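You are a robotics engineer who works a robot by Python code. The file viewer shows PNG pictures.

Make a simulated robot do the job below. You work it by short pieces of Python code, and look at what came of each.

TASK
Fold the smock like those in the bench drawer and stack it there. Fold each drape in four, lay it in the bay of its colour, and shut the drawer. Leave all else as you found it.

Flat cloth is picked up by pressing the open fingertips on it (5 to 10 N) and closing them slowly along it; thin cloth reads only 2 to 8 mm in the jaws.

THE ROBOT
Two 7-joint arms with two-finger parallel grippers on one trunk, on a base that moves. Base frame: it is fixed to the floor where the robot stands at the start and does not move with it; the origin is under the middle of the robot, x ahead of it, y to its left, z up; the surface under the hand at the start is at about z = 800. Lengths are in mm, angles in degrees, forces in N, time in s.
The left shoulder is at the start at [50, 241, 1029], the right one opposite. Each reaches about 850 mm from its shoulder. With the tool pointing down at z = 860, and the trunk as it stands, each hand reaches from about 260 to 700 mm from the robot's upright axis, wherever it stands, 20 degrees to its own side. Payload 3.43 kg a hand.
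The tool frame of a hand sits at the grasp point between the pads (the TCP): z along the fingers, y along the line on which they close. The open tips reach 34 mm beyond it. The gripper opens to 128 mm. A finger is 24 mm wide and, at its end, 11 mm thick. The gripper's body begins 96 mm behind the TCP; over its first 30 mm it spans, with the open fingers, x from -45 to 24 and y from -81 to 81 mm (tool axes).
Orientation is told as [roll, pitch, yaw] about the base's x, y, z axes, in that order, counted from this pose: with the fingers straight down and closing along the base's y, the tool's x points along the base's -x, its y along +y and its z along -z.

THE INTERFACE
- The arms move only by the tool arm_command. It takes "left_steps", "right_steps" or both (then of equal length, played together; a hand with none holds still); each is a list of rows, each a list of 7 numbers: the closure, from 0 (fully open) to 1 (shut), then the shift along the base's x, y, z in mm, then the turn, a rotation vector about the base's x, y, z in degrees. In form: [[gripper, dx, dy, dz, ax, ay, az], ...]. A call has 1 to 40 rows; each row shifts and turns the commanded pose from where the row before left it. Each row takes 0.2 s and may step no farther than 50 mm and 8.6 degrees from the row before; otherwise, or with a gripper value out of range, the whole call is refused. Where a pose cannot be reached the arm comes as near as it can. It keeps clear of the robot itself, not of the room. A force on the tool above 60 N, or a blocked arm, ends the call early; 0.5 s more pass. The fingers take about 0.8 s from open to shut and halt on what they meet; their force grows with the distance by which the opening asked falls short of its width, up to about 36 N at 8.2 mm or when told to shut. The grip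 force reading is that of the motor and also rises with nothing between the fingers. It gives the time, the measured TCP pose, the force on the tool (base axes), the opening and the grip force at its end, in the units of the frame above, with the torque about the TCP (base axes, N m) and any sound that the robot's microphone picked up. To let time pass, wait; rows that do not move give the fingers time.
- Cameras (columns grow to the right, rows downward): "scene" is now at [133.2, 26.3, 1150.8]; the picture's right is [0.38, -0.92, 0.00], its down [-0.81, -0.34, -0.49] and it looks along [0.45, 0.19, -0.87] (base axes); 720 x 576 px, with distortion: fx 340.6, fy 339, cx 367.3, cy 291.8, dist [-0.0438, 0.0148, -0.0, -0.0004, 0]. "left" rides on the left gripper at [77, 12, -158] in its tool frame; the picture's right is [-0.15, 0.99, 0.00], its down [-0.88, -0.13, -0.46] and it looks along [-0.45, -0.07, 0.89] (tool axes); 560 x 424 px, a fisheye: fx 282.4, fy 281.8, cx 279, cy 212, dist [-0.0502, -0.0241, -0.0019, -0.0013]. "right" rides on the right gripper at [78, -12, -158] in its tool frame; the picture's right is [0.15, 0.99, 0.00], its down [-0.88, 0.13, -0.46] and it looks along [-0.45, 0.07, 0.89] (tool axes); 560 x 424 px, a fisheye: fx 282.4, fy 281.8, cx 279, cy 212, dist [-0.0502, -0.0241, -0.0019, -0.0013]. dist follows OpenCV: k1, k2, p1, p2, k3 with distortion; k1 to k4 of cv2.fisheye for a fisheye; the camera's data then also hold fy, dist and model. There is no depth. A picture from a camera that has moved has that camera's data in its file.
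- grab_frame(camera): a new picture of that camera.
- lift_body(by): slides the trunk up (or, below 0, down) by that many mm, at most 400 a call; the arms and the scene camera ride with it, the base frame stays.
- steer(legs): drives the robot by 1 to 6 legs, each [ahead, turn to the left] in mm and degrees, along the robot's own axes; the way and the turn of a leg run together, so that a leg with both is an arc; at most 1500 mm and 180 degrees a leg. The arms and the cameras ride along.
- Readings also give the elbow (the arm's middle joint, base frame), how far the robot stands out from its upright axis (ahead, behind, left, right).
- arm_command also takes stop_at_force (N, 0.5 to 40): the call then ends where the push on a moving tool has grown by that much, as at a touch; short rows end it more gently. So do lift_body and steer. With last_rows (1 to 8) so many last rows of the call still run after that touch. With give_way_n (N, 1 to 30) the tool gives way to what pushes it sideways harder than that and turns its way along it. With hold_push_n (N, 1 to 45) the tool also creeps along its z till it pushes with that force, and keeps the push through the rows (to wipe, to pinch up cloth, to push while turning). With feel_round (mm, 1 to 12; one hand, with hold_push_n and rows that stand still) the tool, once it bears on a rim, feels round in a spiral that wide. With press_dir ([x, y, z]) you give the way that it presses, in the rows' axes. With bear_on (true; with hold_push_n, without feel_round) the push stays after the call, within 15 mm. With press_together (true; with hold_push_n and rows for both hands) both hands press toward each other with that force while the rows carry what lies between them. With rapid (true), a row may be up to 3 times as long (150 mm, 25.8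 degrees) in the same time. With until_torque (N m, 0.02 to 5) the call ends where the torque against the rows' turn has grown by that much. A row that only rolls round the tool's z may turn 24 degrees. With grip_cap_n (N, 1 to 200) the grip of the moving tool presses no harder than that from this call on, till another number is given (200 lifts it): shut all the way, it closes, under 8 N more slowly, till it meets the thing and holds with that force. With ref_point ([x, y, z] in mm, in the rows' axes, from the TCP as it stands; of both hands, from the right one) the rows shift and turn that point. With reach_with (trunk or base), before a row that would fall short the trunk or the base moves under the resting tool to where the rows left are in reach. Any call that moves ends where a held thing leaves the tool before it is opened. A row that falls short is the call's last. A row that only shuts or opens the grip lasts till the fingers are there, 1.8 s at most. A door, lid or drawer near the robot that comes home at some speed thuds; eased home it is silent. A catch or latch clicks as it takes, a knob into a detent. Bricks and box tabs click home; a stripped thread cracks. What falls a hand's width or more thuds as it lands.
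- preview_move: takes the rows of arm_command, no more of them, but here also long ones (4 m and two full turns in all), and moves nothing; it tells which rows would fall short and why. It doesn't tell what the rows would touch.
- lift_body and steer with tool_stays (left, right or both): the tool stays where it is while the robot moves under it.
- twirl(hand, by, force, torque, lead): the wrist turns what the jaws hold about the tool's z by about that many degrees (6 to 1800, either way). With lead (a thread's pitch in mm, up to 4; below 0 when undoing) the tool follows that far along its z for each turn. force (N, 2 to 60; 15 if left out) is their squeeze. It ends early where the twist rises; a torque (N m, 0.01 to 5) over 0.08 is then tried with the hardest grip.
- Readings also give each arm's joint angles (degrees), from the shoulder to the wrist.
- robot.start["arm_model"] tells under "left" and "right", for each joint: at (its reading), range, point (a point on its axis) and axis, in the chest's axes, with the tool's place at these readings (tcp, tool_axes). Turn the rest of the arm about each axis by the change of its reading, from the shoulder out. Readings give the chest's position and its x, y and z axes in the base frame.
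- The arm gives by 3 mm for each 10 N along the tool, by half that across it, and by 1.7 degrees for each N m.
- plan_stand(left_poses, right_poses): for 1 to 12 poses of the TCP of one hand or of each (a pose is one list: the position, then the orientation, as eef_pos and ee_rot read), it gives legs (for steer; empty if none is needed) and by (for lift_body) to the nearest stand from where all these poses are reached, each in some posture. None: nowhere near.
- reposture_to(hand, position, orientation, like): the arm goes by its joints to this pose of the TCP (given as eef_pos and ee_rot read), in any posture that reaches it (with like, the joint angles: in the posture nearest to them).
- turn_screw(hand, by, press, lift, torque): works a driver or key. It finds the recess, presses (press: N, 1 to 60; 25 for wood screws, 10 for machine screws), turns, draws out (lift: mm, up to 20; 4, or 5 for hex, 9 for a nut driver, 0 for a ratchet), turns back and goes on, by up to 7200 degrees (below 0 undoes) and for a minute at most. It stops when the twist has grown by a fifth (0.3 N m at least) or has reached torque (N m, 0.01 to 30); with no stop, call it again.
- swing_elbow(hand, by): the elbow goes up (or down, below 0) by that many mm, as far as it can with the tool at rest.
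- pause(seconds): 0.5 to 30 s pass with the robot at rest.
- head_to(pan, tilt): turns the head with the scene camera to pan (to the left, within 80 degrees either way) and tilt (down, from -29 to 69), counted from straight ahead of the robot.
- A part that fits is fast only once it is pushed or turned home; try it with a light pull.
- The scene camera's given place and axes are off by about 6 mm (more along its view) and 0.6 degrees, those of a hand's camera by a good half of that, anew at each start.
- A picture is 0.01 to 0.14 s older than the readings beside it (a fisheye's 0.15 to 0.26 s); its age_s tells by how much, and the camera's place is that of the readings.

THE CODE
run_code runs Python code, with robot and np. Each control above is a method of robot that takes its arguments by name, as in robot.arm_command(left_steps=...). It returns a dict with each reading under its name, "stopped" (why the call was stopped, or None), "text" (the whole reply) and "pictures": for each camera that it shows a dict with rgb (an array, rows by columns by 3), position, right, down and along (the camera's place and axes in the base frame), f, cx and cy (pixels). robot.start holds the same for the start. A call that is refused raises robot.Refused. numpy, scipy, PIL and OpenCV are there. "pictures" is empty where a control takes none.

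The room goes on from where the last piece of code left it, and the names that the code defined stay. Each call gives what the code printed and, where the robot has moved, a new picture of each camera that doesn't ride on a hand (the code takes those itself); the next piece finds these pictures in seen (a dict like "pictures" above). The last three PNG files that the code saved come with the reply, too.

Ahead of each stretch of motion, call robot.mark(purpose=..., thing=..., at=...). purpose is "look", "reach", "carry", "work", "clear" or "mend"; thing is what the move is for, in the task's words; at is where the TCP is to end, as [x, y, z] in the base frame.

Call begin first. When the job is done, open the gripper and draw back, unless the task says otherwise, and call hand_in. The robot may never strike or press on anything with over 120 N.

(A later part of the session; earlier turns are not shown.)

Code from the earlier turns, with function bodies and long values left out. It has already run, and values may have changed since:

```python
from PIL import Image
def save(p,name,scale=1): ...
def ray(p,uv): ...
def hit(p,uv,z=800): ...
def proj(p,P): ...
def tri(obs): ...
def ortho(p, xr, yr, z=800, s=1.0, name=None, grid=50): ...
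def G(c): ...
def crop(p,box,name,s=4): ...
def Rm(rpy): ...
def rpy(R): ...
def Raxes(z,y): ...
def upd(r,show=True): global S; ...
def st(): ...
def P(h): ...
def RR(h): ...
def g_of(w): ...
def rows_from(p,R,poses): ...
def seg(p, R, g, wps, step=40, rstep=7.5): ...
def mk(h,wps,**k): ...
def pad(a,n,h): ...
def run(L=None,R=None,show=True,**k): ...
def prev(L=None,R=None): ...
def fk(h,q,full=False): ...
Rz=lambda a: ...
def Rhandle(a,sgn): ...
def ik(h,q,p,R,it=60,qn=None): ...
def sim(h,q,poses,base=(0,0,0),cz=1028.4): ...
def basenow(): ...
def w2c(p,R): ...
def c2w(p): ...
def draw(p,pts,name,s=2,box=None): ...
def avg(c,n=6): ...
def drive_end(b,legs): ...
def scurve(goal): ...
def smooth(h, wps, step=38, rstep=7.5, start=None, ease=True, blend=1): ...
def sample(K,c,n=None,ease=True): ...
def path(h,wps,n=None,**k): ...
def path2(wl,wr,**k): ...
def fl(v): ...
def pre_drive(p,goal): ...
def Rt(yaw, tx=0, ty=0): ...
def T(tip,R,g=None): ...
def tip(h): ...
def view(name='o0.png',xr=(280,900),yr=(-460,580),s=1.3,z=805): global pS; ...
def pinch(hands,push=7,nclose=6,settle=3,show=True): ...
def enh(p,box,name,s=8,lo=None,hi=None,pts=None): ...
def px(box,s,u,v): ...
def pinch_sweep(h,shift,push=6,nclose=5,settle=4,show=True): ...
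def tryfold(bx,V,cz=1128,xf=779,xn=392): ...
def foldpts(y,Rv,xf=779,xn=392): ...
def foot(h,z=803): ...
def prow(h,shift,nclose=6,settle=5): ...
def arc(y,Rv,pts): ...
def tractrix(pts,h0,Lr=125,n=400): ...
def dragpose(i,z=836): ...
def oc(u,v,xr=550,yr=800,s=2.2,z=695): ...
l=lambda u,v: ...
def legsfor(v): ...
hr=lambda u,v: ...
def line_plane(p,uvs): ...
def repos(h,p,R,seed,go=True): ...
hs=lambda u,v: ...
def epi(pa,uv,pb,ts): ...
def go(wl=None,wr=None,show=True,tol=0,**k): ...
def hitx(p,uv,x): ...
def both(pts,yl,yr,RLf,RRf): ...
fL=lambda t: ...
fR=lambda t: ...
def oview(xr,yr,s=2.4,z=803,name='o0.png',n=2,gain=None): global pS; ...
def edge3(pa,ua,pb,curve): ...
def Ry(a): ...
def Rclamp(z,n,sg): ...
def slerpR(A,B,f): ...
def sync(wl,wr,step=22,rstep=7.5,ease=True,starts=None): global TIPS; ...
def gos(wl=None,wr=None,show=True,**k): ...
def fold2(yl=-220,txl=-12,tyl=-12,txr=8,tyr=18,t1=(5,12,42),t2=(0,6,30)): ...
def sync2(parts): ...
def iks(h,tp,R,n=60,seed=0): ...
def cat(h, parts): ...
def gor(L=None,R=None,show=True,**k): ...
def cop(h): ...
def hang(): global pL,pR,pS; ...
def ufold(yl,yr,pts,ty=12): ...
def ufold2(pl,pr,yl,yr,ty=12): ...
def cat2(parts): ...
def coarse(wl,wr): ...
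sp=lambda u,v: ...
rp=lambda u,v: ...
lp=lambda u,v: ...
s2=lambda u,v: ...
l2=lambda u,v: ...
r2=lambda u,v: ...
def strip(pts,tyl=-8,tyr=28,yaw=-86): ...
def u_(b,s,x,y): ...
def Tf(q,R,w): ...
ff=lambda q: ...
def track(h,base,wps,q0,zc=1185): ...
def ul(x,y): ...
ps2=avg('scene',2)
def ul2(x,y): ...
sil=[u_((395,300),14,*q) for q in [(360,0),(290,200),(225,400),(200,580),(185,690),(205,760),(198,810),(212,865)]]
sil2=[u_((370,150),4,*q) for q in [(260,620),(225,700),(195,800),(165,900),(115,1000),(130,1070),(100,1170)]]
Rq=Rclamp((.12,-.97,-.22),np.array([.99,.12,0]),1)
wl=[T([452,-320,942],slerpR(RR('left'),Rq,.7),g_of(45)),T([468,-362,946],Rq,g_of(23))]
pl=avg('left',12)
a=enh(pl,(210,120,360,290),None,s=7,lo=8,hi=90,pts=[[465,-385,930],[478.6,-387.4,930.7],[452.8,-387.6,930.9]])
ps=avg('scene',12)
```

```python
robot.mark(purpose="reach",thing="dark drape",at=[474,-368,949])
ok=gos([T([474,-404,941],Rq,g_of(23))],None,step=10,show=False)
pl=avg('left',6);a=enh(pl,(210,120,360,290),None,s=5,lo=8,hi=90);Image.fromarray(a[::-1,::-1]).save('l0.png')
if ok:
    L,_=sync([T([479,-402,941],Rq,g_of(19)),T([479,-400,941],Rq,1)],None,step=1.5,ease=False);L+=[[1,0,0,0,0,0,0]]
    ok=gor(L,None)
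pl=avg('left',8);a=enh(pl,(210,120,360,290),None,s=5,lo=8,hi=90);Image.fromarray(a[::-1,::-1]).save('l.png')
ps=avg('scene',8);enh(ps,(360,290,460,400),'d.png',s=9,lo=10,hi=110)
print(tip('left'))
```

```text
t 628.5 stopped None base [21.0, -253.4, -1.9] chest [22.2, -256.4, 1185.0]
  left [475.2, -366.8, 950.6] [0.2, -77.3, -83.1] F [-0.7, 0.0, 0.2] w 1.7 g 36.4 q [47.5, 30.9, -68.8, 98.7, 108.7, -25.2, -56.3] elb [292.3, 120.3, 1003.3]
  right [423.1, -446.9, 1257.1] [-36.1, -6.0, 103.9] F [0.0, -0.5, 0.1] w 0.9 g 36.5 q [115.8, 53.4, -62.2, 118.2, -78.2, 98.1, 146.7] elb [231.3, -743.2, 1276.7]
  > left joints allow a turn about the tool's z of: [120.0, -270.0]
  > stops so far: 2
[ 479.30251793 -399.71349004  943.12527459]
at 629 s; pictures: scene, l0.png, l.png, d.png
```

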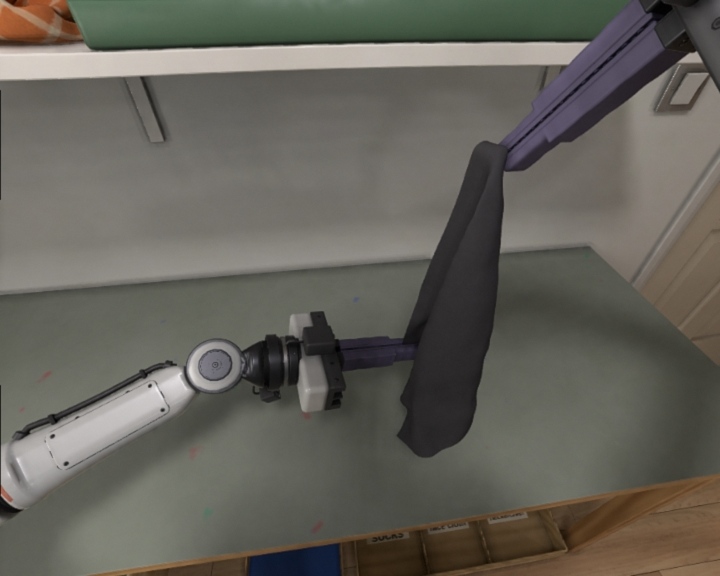

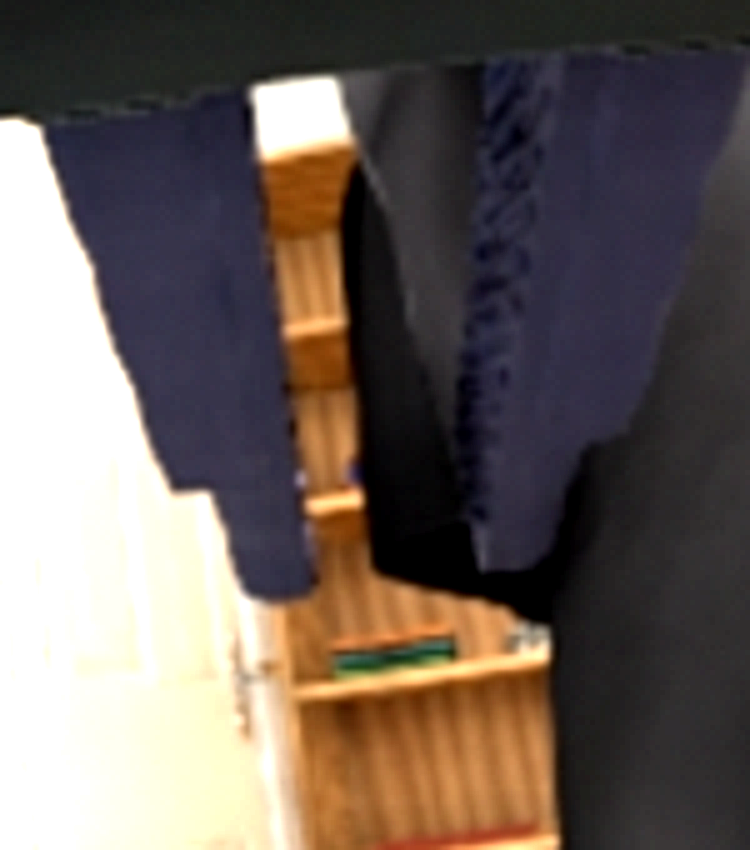

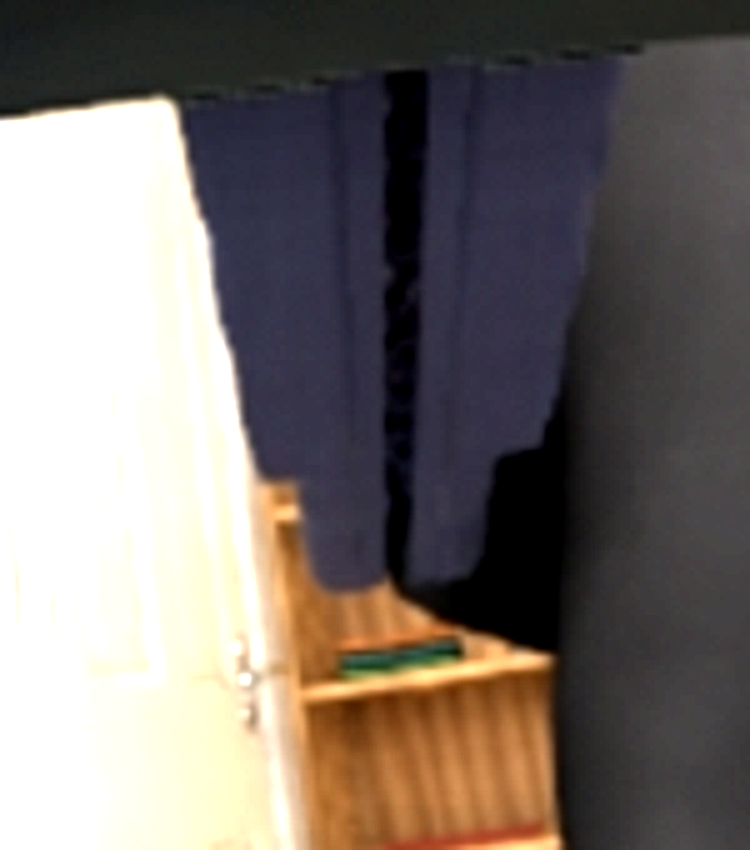

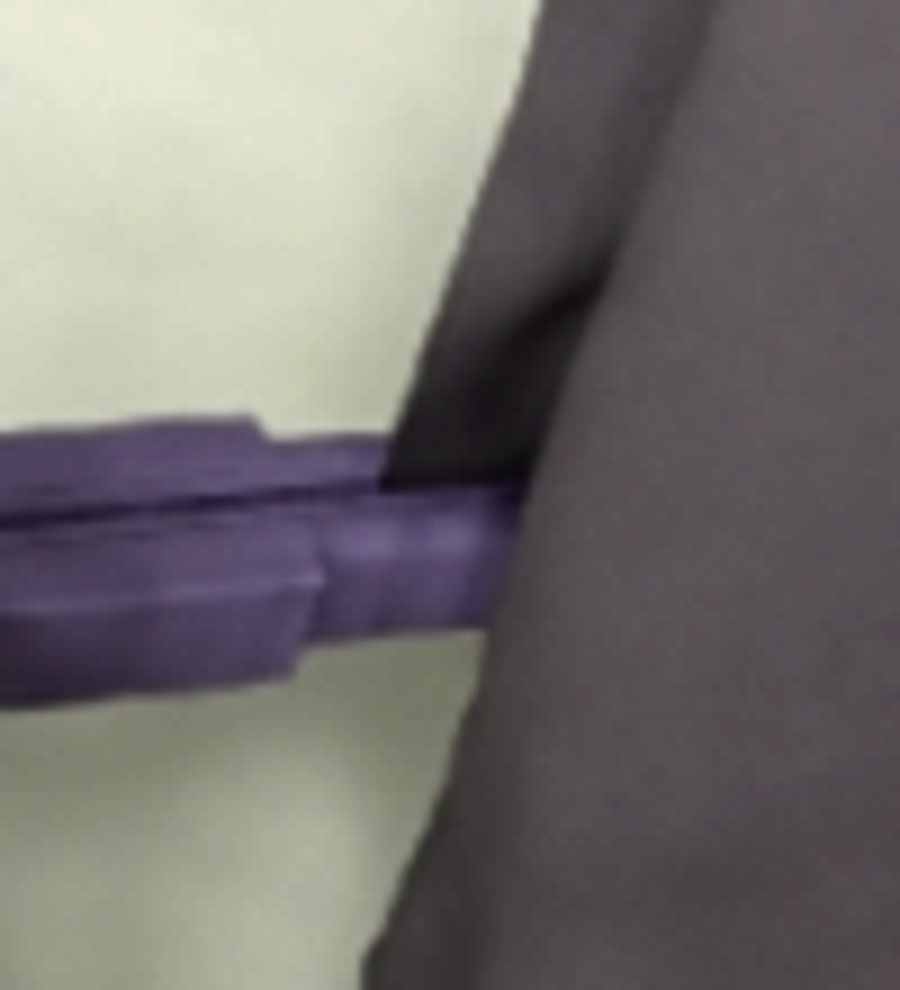

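```python
wl=[T([476,-305,985],Rt(-86,10,-58),1),T([460,-195,1078],Rt(-88,18,-30),1),T([450,-112,1180],Rt(-90,24,-4),1)]
wr=[T([444,-432,1218],Rt(-258,32,13),1),T([448,-420,1200],Rt(-260,28,11),1),T([450,-408,1180],Rt(-262,24,8),1)]
robot.mark(purpose="work",thing="dark drape",at=fl(wl[-1][0]))
ok=gos(wl,wr,step=22)
r=robot.pause(seconds=1);upd(r,False)
ps=avg('scene',10);enh(ps,(140,130,580,500),'d.png',s=3,lo=10,hi=100)
print(tip('left'),tip('right'))
```

```text
t 633.3 stopped None base [21.0, -253.4, -1.9] chest [22.3, -256.4, 1185.4]
  left [437.9, -109.0, 1211.0] [23.8, -4.0, -91.1] F [0.8, -0.5, 0.8] w 1.7 g 36.3 q [117.5, 43.7, -72.4, 114.4, 102.1, -103.9, -14.6] elb [297.1, 174.7, 1298.9]
  right [434.7, -412.0, 1211.4] [-25.1, -4.7, 99.2] F [0.0, 0.2, -0.1] w 0.9 g 35.9 q [113.5, 43.3, -68.6, 113.5, -78.8, 101.0, 154.3] elb [274.0, -700.7, 1285.7]
  > left joints allow a turn about the tool's z of: [160.0, -190.0]
  > right joints allow a turn about the tool's z of: [20.0, -320.0]
  > stops so far: 2
[ 451.62201489 -111.93365172 1179.7433091 ] [ 448.43389609 -407.20368926 1180.71419347]
at 634 s; pictures: scene, d.png
```

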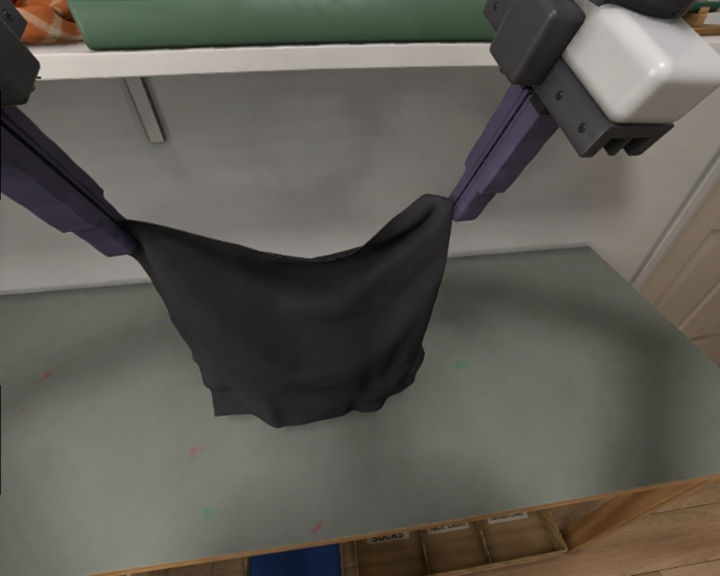

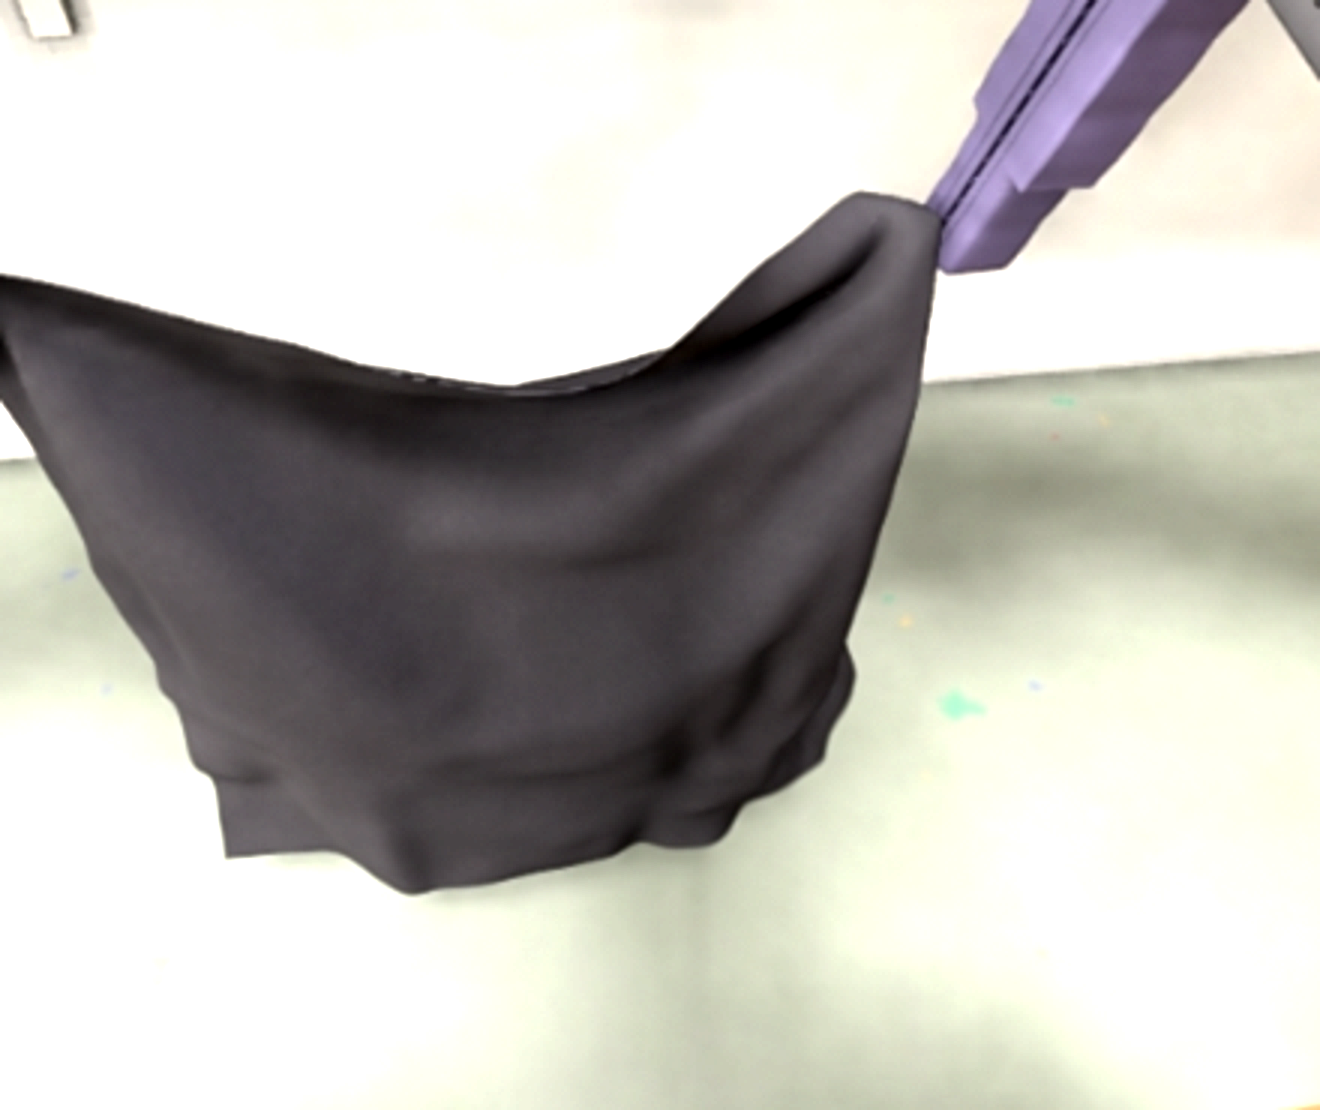

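```python
wl=[T([450,-92,1180],Rt(-90,24,-4),1)]
wr=[T([450,-430,1180],Rt(-264,24,-8),1)]
robot.mark(purpose="work",thing="dark drape",at=fl(wr[-1][0]))
ok=gos(wl,wr,step=5,rstep=3,stop_at_force=2.5)
ps=avg('scene',10);enh(ps,(90,130,580,500),'d.png',s=2.5 and 3,lo=10,hi=100)
print(tip('left'),tip('right'))
```

```text
t 636.5 stopped None base [21.0, -253.4, -1.9] chest [22.0, -256.4, 1185.7]
  left [434.6, -89.5, 1210.5] [24.3, -3.7, -90.5] F [0.0, -0.3, -0.4] w 1.7 g 35.8 q [117.5, 46.9, -71.8, 116.1, 102.2, -104.5, -15.9] elb [284.2, 189.5, 1296.5]
  right [436.8, -425.7, 1208.8] [-23.4, 9.9, 93.6] F [-0.5, 1.0, -0.1] w 0.9 g 35.9 q [131.0, 36.7, -89.8, 110.9, -75.9, 101.3, 155.6] elb [255.6, -673.9, 1354.0]
  > left joints allow a turn about the tool's z of: [150.0, -190.0]
  > right joints allow a turn about the tool's z of: [20.0, -330.0]
  > stops so far: 2
[ 448.57350491  -91.62172962 1179.57687881] [ 450.61324277 -430.20636832 1178.06098621]
at 637 s; pictures: scene, d.png
```

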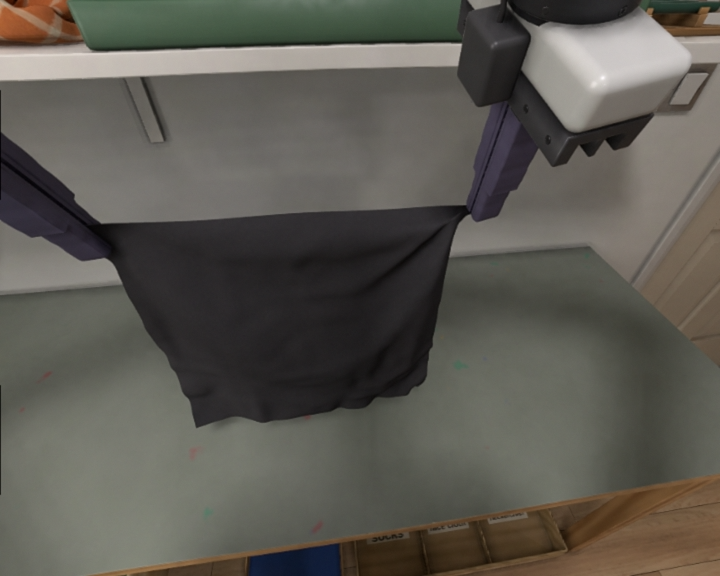

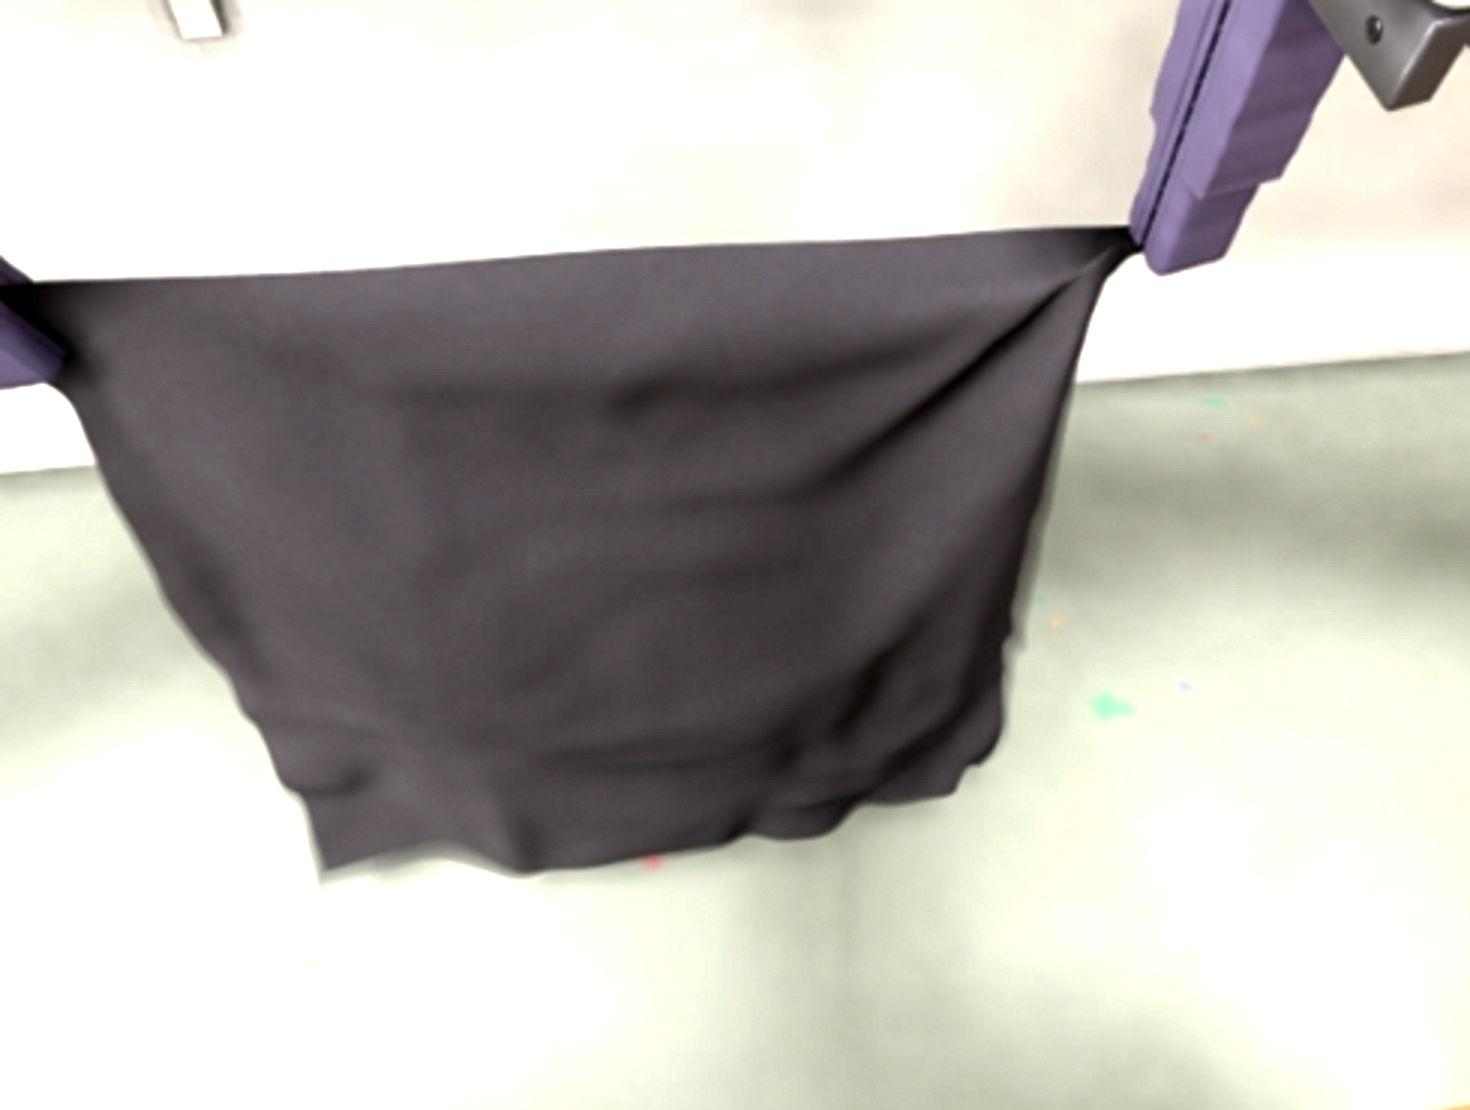

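```python
r=robot.pause(seconds=0.5);upd(r,False)
ps=avg('scene',10);pr=avg('right',10);pl=avg('left',10)
enh(ps,(370,200,490,420),'d.png',s=5,lo=10,hi=90)
enh(pr,(150,90,420,320),'r.png',s=4,lo=5,hi=130)
enh(pl,(150,90,420,320),'l.png',s=3,lo=5,hi=130)
for q in [(322,880),(520,872),(955,790),(1000,740),(1015,640)]:
    print(q,hitx(ps,u_((90,130),3,*q),450))
```

```text
(322, 880) [[450. -71. 869.]]
(520, 872) [[ 450. -161.  850.]]
(955, 790) [[ 450. -384.  865.]]
(1000, 740) [[ 450. -404.  905.]]
(1015, 640) [[ 450. -402.  983.]]
at 639 s; pictures: scene, d.png, r.png, l.png
```

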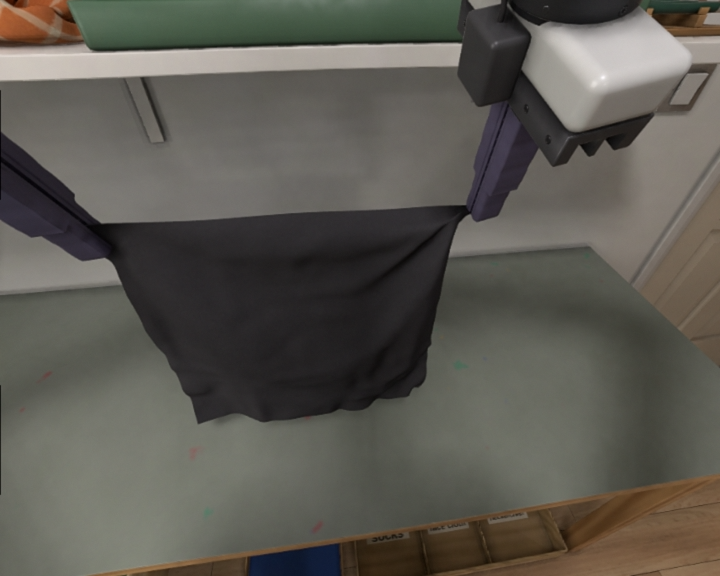

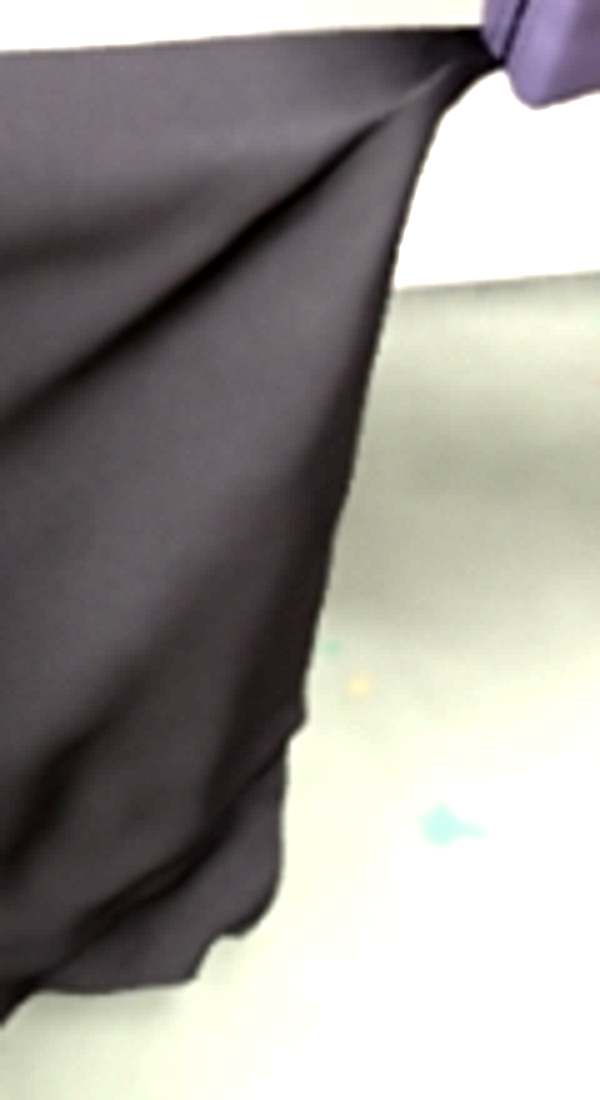

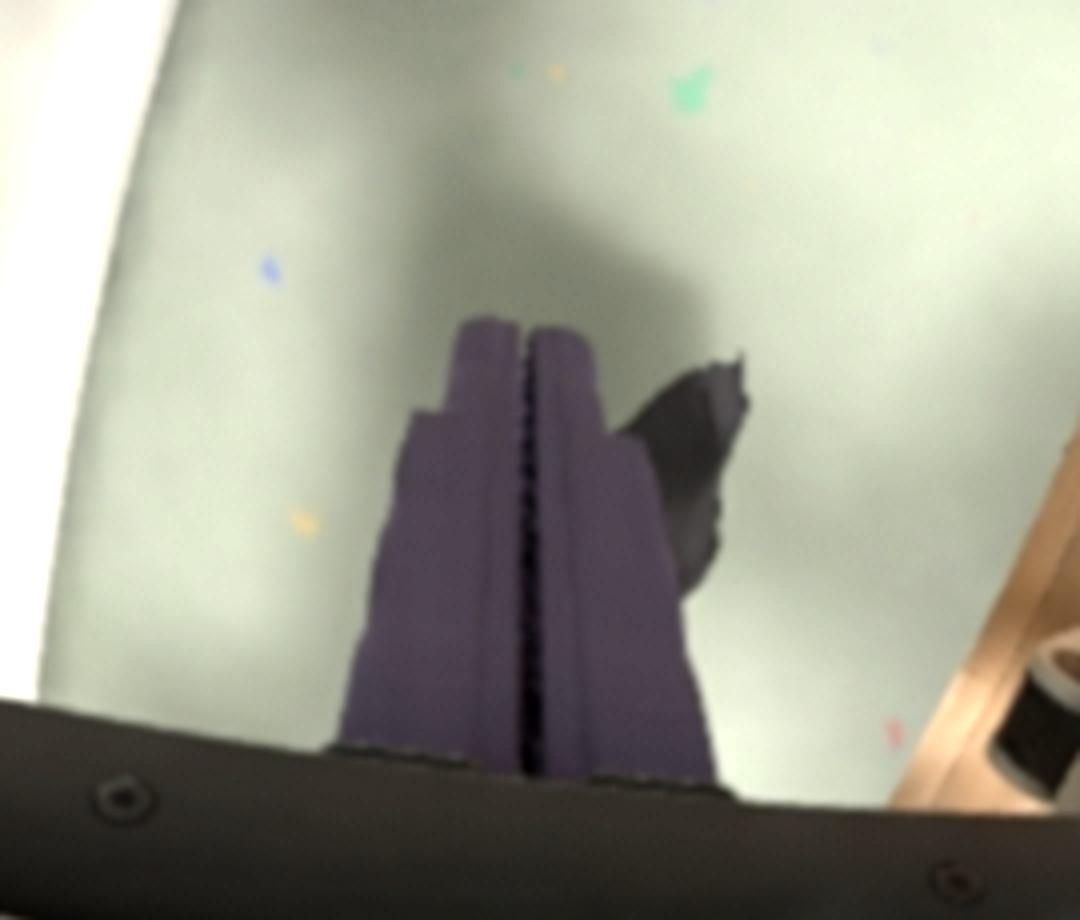

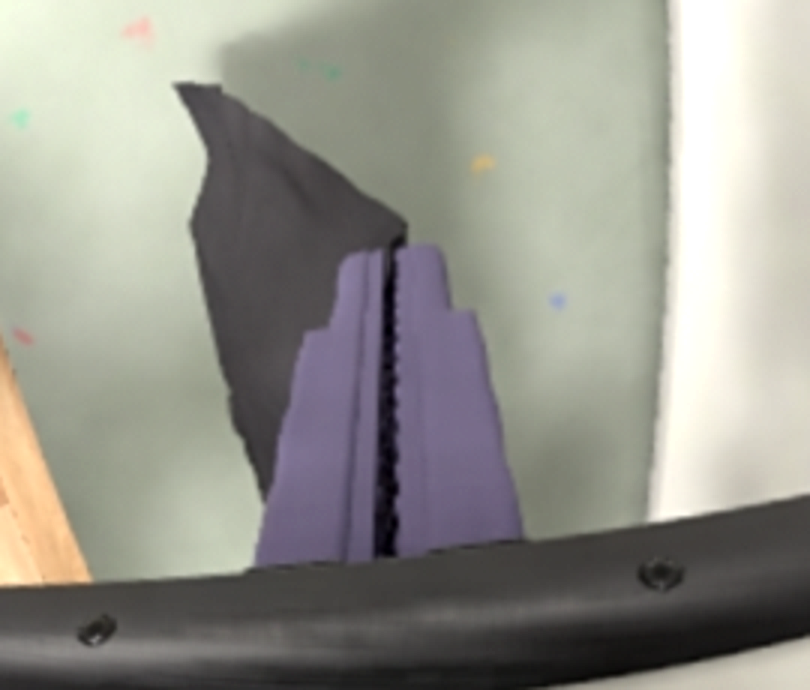

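```python
print('BL',tri([(pl,u_((150,90),3,173,83)),(ps,(198,424))]))
sil=[u_((370,200),5,*q) for q in [(380,350),(335,540),(305,720),(288,745),(283,860),(265,910),(240,935),(215,938),(195,980),(100,992),(30,995)]]
for q in [(742,352),(748,400),(700,368),(660,395),(625,428),(720,490),(718,545)]:
    print(q,edge3(pr,u_((150,90),4,*q),ps,sil))
enh(pr,(290,165,350,245),'r.png',s=12,lo=10,hi=110)
```

```text
BL (array([454.4, -74. , 865.8]), [4.9, 4.9])
(742, 352) (array([ 455.6, -408.5,  890.2]), [0.0, 0.0])
(748, 400) (array([ 439.3, -400.6,  950.6]), [0.2, 0.2])
(700, 368) (array([ 459.8, -407. ,  956.7]), [0.0, 0.0])
(660, 395) (array([ 456.5, -407.6, 1031.5]), [0.0, 0.0])
(625, 428) (array([ 452.4, -406.9, 1084.6]), [0.0, 0.0])
(720, 490) (array([ 448.3, -339.5,  864.5]), [0.1, 0.1])
(718, 545) (array([ 417.1, -388.8, 1093.6]), [0.0, 0.0])
at 639 s; pictures: r.png
```

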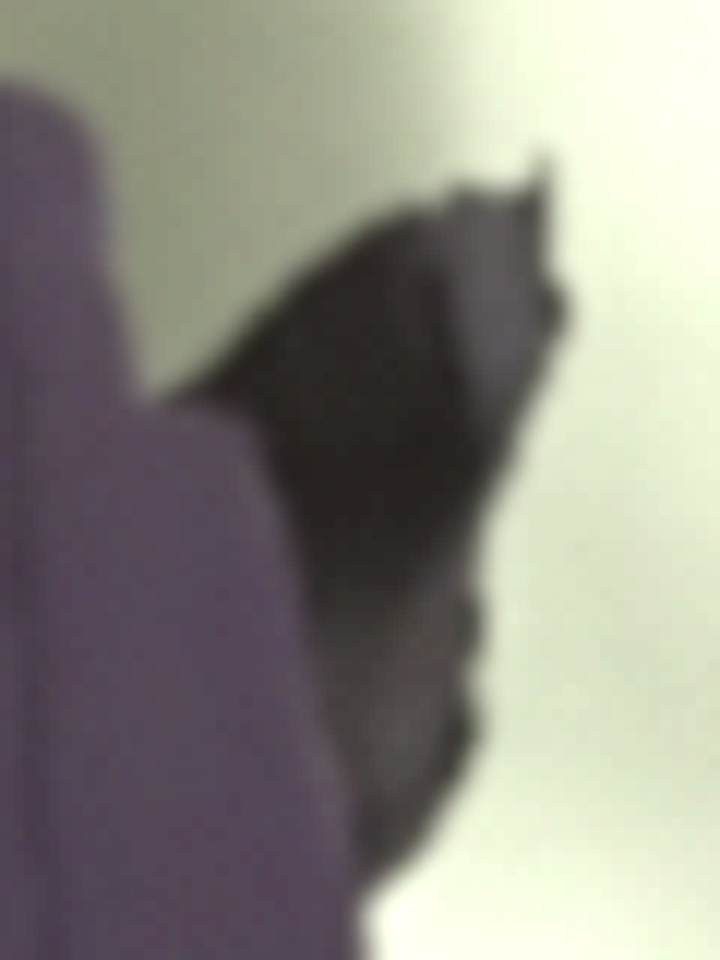

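```python
def dk(pts,yl=-92,yr=-429):
    return [T([x,yl,z],Rt(-90,tx,-4),1) for x,z,tx in pts],[T([x,yr,z],Rt(-262,tx,-4),1) for x,z,tx in pts]
wl,wr=dk([(378,1160,20),(340,1124,18),(354,1086,18),(452,992,22),(575,895,22),(628,866,24),(655,858,24)])
robot.mark(purpose="work",thing="dark drape",at=fl(wl[-1][0]))
ok=gos(wl,wr,step=20)
r=robot.head_to(pan=-8,tilt=48);upd(r,False)
oview((280,760),(-500,-20),s=2,z=803,n=8,gain=2.0)
print(tip('left'),tip('right'))
```

```text
t 645.2 stopped None base [21.0, -253.4, -1.9] chest [22.4, -256.5, 1184.9]
  left [641.2, -90.2, 889.3] [23.8, -4.2, -90.9] F [0.2, 0.1, -0.3] w 1.7 g 36.6 q [84.5, 36.7, -96.3, 85.1, 69.0, -62.4, -33.5] elb [341.2, 145.0, 1156.8]
  right [640.0, -426.7, 890.2] [-23.3, 7.3, 96.3] F [-1.2, 0.6, -0.9] w 0.9 g 35.6 q [94.3, 24.5, -111.6, 79.6, -106.6, 61.4, 143.3] elb [348.7, -621.6, 1198.8]
  > left joints allow a turn about the tool's z of: [140.0, -260.0]
  > right joints allow a turn about the tool's z of: [30.0, -310.0]
  > stops so far: 2
[654.82872434 -92.59446867 858.35107894] [ 653.70274209 -429.46813983  859.02593671]
at 646 s; pictures: scene, o0.png
```

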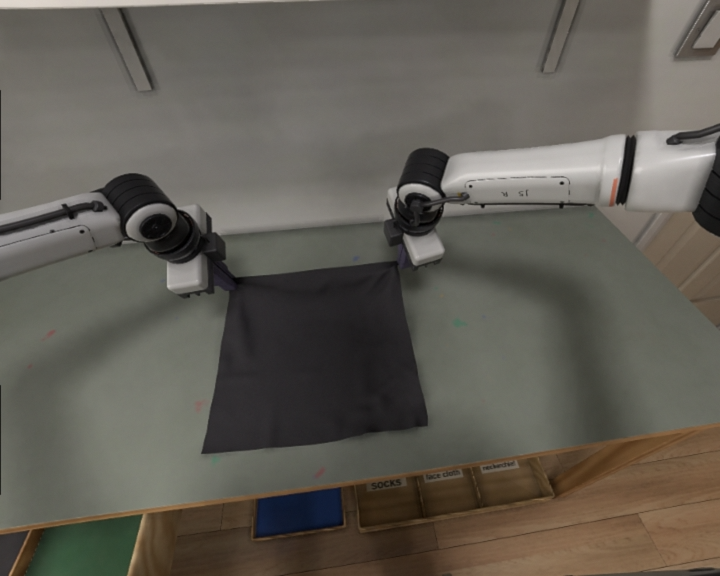

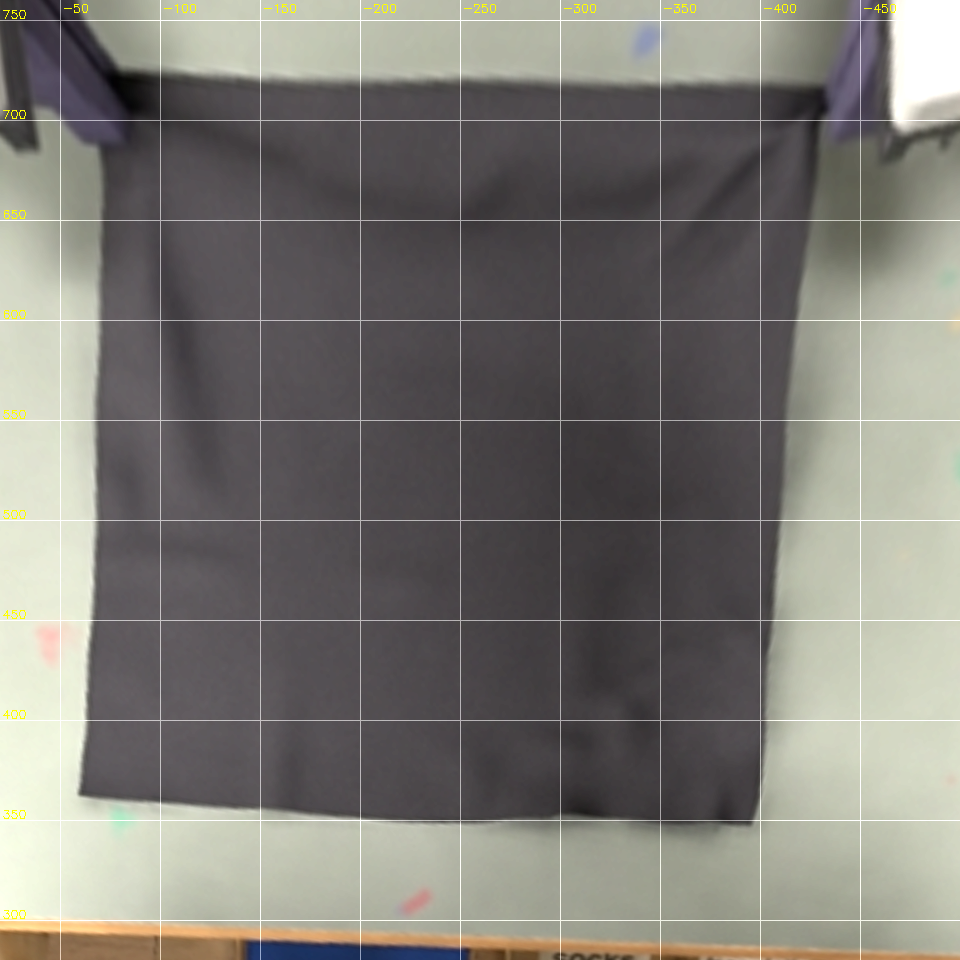

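```python
e2=np.array([.9985,-.055,0]);AL=np.array([362.4,-71,801]);AR=np.array([347.6,-405,801])
pL=[(250,98,22),(185,110,20),(120,88,18),(72,52,16),(45,27,15),(31,15,14)]
pR=[(258,104,22),(187,120,20),(113,96,18),(60,56,16),(32,28,15),(17,15,14)]
wl=[T(AL+e2*d+[0,0,h],Rt(-93,tx,-4),1) for d,h,tx in pL];wr=[T(AR+e2*d+[0,0,h],Rt(-264,tx,-4),1) for d,h,tx in pR]
robot.mark(purpose="work",thing="dark drape",at=fl(wl[-1][0]))
ok=gos(wl,wr,step=17)
oview((300,620),(-460,-20),s=2.4,z=805,n=8,gain=2.0)
pl=avg('left',6);pr=avg('right',6)
Image.fromarray(np.hstack([enh(pl,(150,80,430,320),None,s=3,lo=5,hi=130),enh(pr,(130,80,410,320),None,s=3,lo=5,hi=130)])).save('l.png')
print(tip('left'),tip('right'))
```

```text
t 651.3 stopped None base [21.0, -253.4, -1.9] chest [22.5, -256.5, 1185.1]
  left [384.4, -73.2, 848.7] [14.2, -3.1, -93.5] F [0.3, 0.1, -0.2] w 1.7 g 35.8 q [79.2, 57.7, -103.9, 134.6, 55.3, -72.6, -8.0] elb [265.6, 229.5, 1145.5]
  right [357.1, -404.9, 851.3] [-13.8, 5.5, 95.6] F [-0.2, 0.2, 0.2] w 0.9 g 36.2 q [62.3, 39.7, -87.0, 133.0, -130.0, 97.3, 172.4] elb [283.5, -686.9, 1069.4]
  > left joints allow a turn about the tool's z of: [180.0, -190.0]
  > right joints allow a turn about the tool's z of: [20.0, -360.0]
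  > stops so far: 2
[392.61607551 -75.48834707 815.78709112] [ 365.48025067 -407.25817472  818.43344541]
at 651 s; pictures: scene, o0.png, l.png
```

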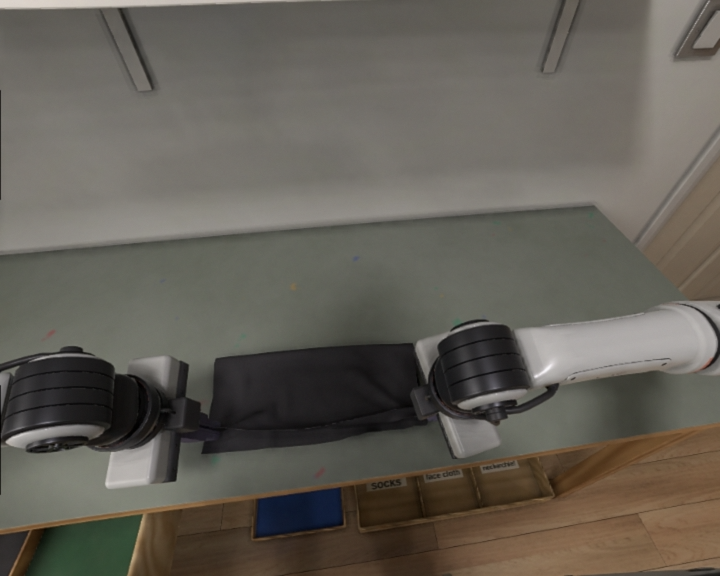

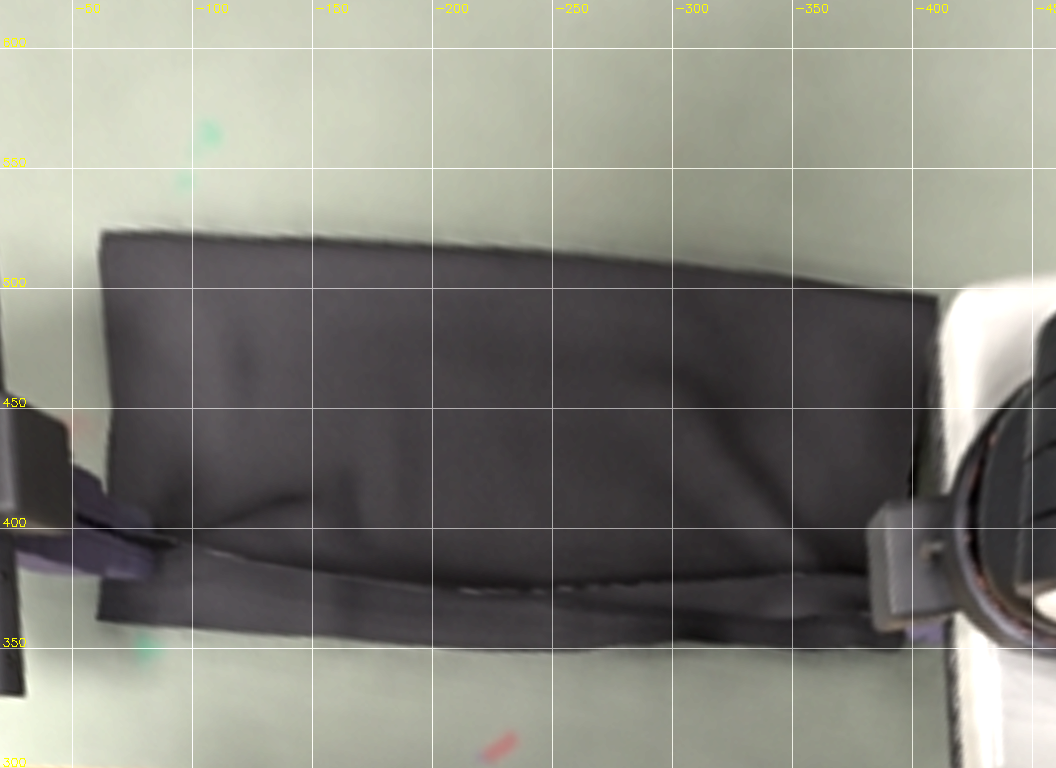

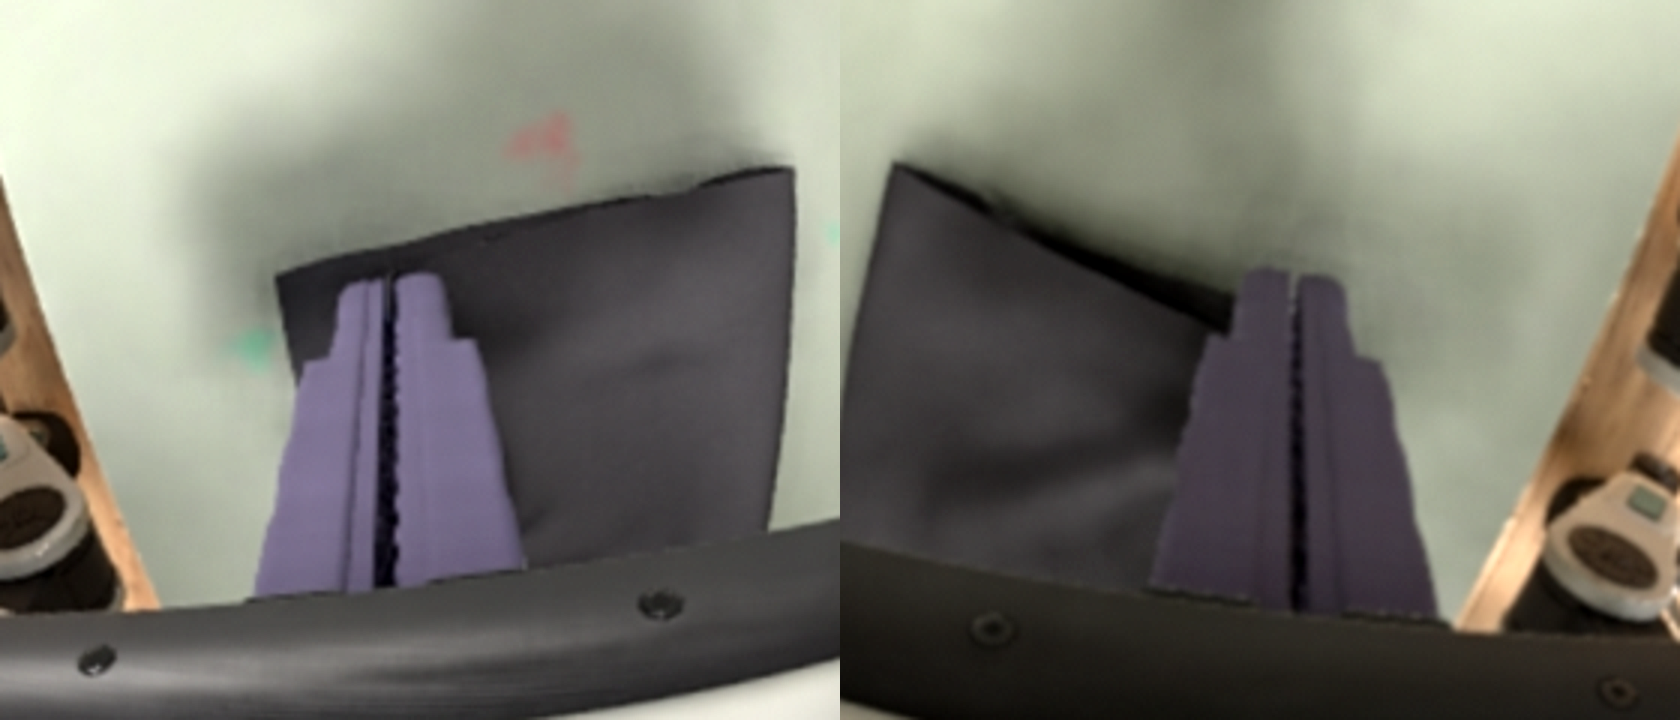

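```python
pL=[(62,48,16),(112,80,18)];pR=[(78,62,16),(152,100,18)]
w1=([T(AL+e2*d+[0,0,h],Rt(-93,tx,-4),1) for d,h,tx in pL],[T(AR+e2*d+[0,1,h],Rt(-260,tx,-4),1) for d,h,tx in pR],dict(step=20))
pL=[(72,50,16),(42,26,15),(27,15,14)];pR=[(88,60,16),(54,30,15),(37,16,14)]
w2=([T(AL+e2*d+[0,1,h],Rt(-93,tx,-4),1) for d,h,tx in pL],[T(AR+e2*d+[0,-1,h],Rt(-258,tx,-4),1) for d,h,tx in pR],dict(step=15))
L,R_=cat2([w1,w2])
robot.mark(purpose="mend",thing="dark drape",at=fl(w2[1][-1][0]))
ok=gor(L,R_)
oview((300,620),(-460,-20),s=2.4,z=805,n=8,gain=2.0)
print(tip('left'),tip('right'))
```

```text
t 656.0 stopped None base [21.1, -253.4, -1.9] chest [22.7, -256.7, 1184.4]
  left [381.4, -67.4, 849.1] [14.6, -3.1, -93.1] F [0.5, -0.2, -0.1] w 1.7 g 35.5 q [78.4, 59.2, -103.6, 135.4, 54.5, -72.5, -8.2] elb [257.0, 232.5, 1144.6]
  right [376.9, -403.6, 849.8] [-12.5, 6.9, 101.2] F [0.4, 0.7, -0.5] w 0.9 g 36.2 q [63.7, 38.7, -86.7, 128.6, -128.2, 95.7, 164.0] elb [287.9, -683.4, 1074.4]
  > left joints allow a turn about the tool's z of: [180.0, -190.0]
  > right joints allow a turn about the tool's z of: [30.0, -360.0]
  > stops so far: 2
[389.8615941  -69.64017823 816.24603484] [ 384.89337044 -406.08252207  816.84634902]
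at 656 s; pictures: scene, o0.png
```

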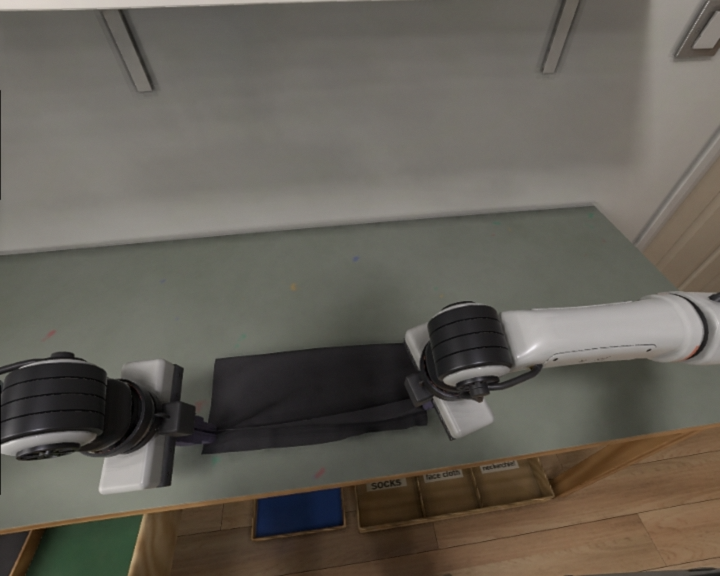

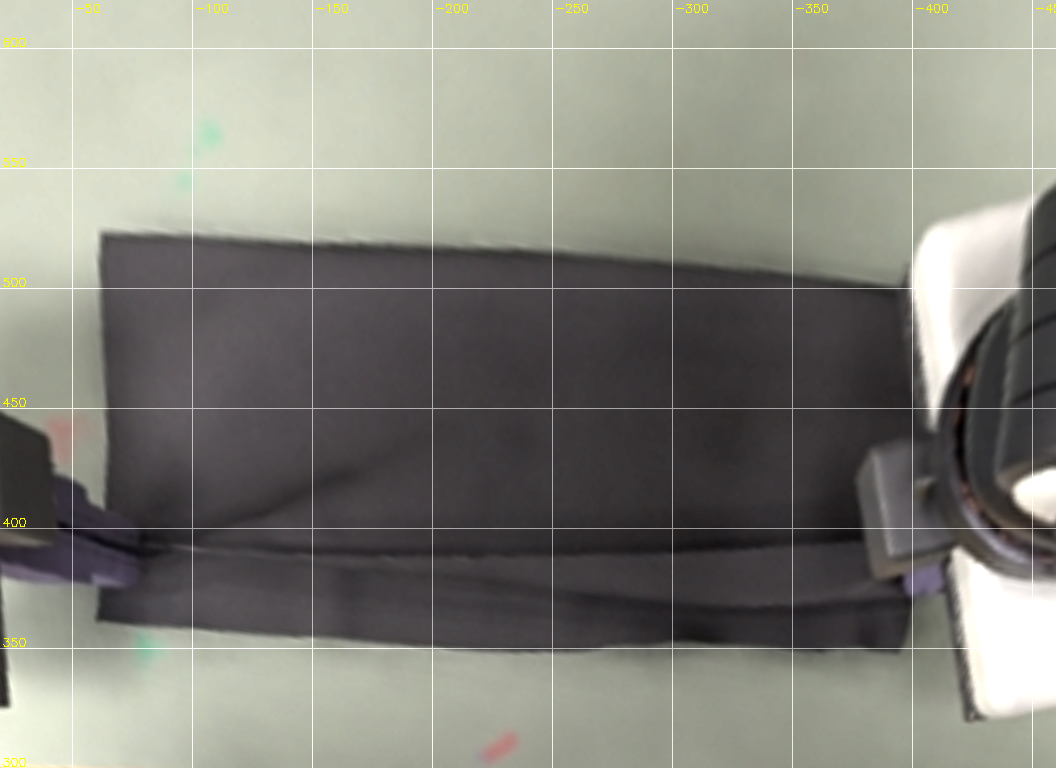

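```python
Rl1=Rt(-93,14,-4);Rr1=Rt(-258,12,-2)
p0=([T([384,-70,820],Rl1,1),T([381,-71,815],Rl1,1)],[T([368,-407,822],Rr1,1),T([357,-406,816],Rr1,1)],dict(step=7,ease=False))
p1=([T([376,-71,814],Rl1,g_of(14)),T([368,-71,814],Rl1,g_of(22))],[T([353,-405,815],Rr1,g_of(14)),T([346,-402,815],Rr1,g_of(22))],dict(step=3,ease=False))
p2=([T([358,-71,822],Rt(-93,10,-4),g_of(24)),T([362,-80,850],Rt(-92,6,-6),g_of(28)),T([385,-120,880],Rt(-91,2,-10),g_of(32))],
    [T([340,-402,824],Rt(-256,8,0),g_of(24)),T([345,-425,850],Rt(-245,6,6),g_of(32)),T([350,-460,878],Rt(-215,6,20),g_of(44))],dict(step=16))
L,R_=cat2([p0,p1,p2])
robot.mark(purpose="clear",thing="dark drape",at=[385,-114,913])
ok=gor(L,R_)
oview((300,620),(-460,-20),s=2.4,z=805,n=10,gain=2.2)
pl=avg('left',8);pr=avg('right',8)
Image.fromarray(np.hstack([enh(pl,(150,60,430,320),None,s=3,lo=5,hi=110),enh(pr,(100,60,380,320),None,s=3,lo=5,hi=110)])).save('l.png')
```

```text
t 660.7 stopped None base [21.0, -253.4, -1.9] chest [23.0, -256.5, 1184.3]
  left [382.8, -113.7, 911.9] [2.2, -10.1, -91.5] F [-0.5, 0.7, -0.1] w 31.6 g 0.0 q [87.0, 53.6, -95.4, 128.2, 84.2, -74.6, -14.6] elb [284.6, 213.3, 1173.6]
  right [348.0, -472.2, 908.9] [-19.9, -6.5, 146.2] F [0.7, 0.3, 1.0] w 46.8 g 0.1 q [62.8, 74.8, -73.6, 135.1, -95.9, 67.8, 91.4] elb [146.5, -799.6, 1144.4]
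  > left joints allow a turn about the tool's z of: [150.0, -180.0]
  > right joints allow a turn about the tool's z of: [80.0, -260.0]
  > stops so far: 2
at 661 s; pictures: scene, o0.png, l.png
```

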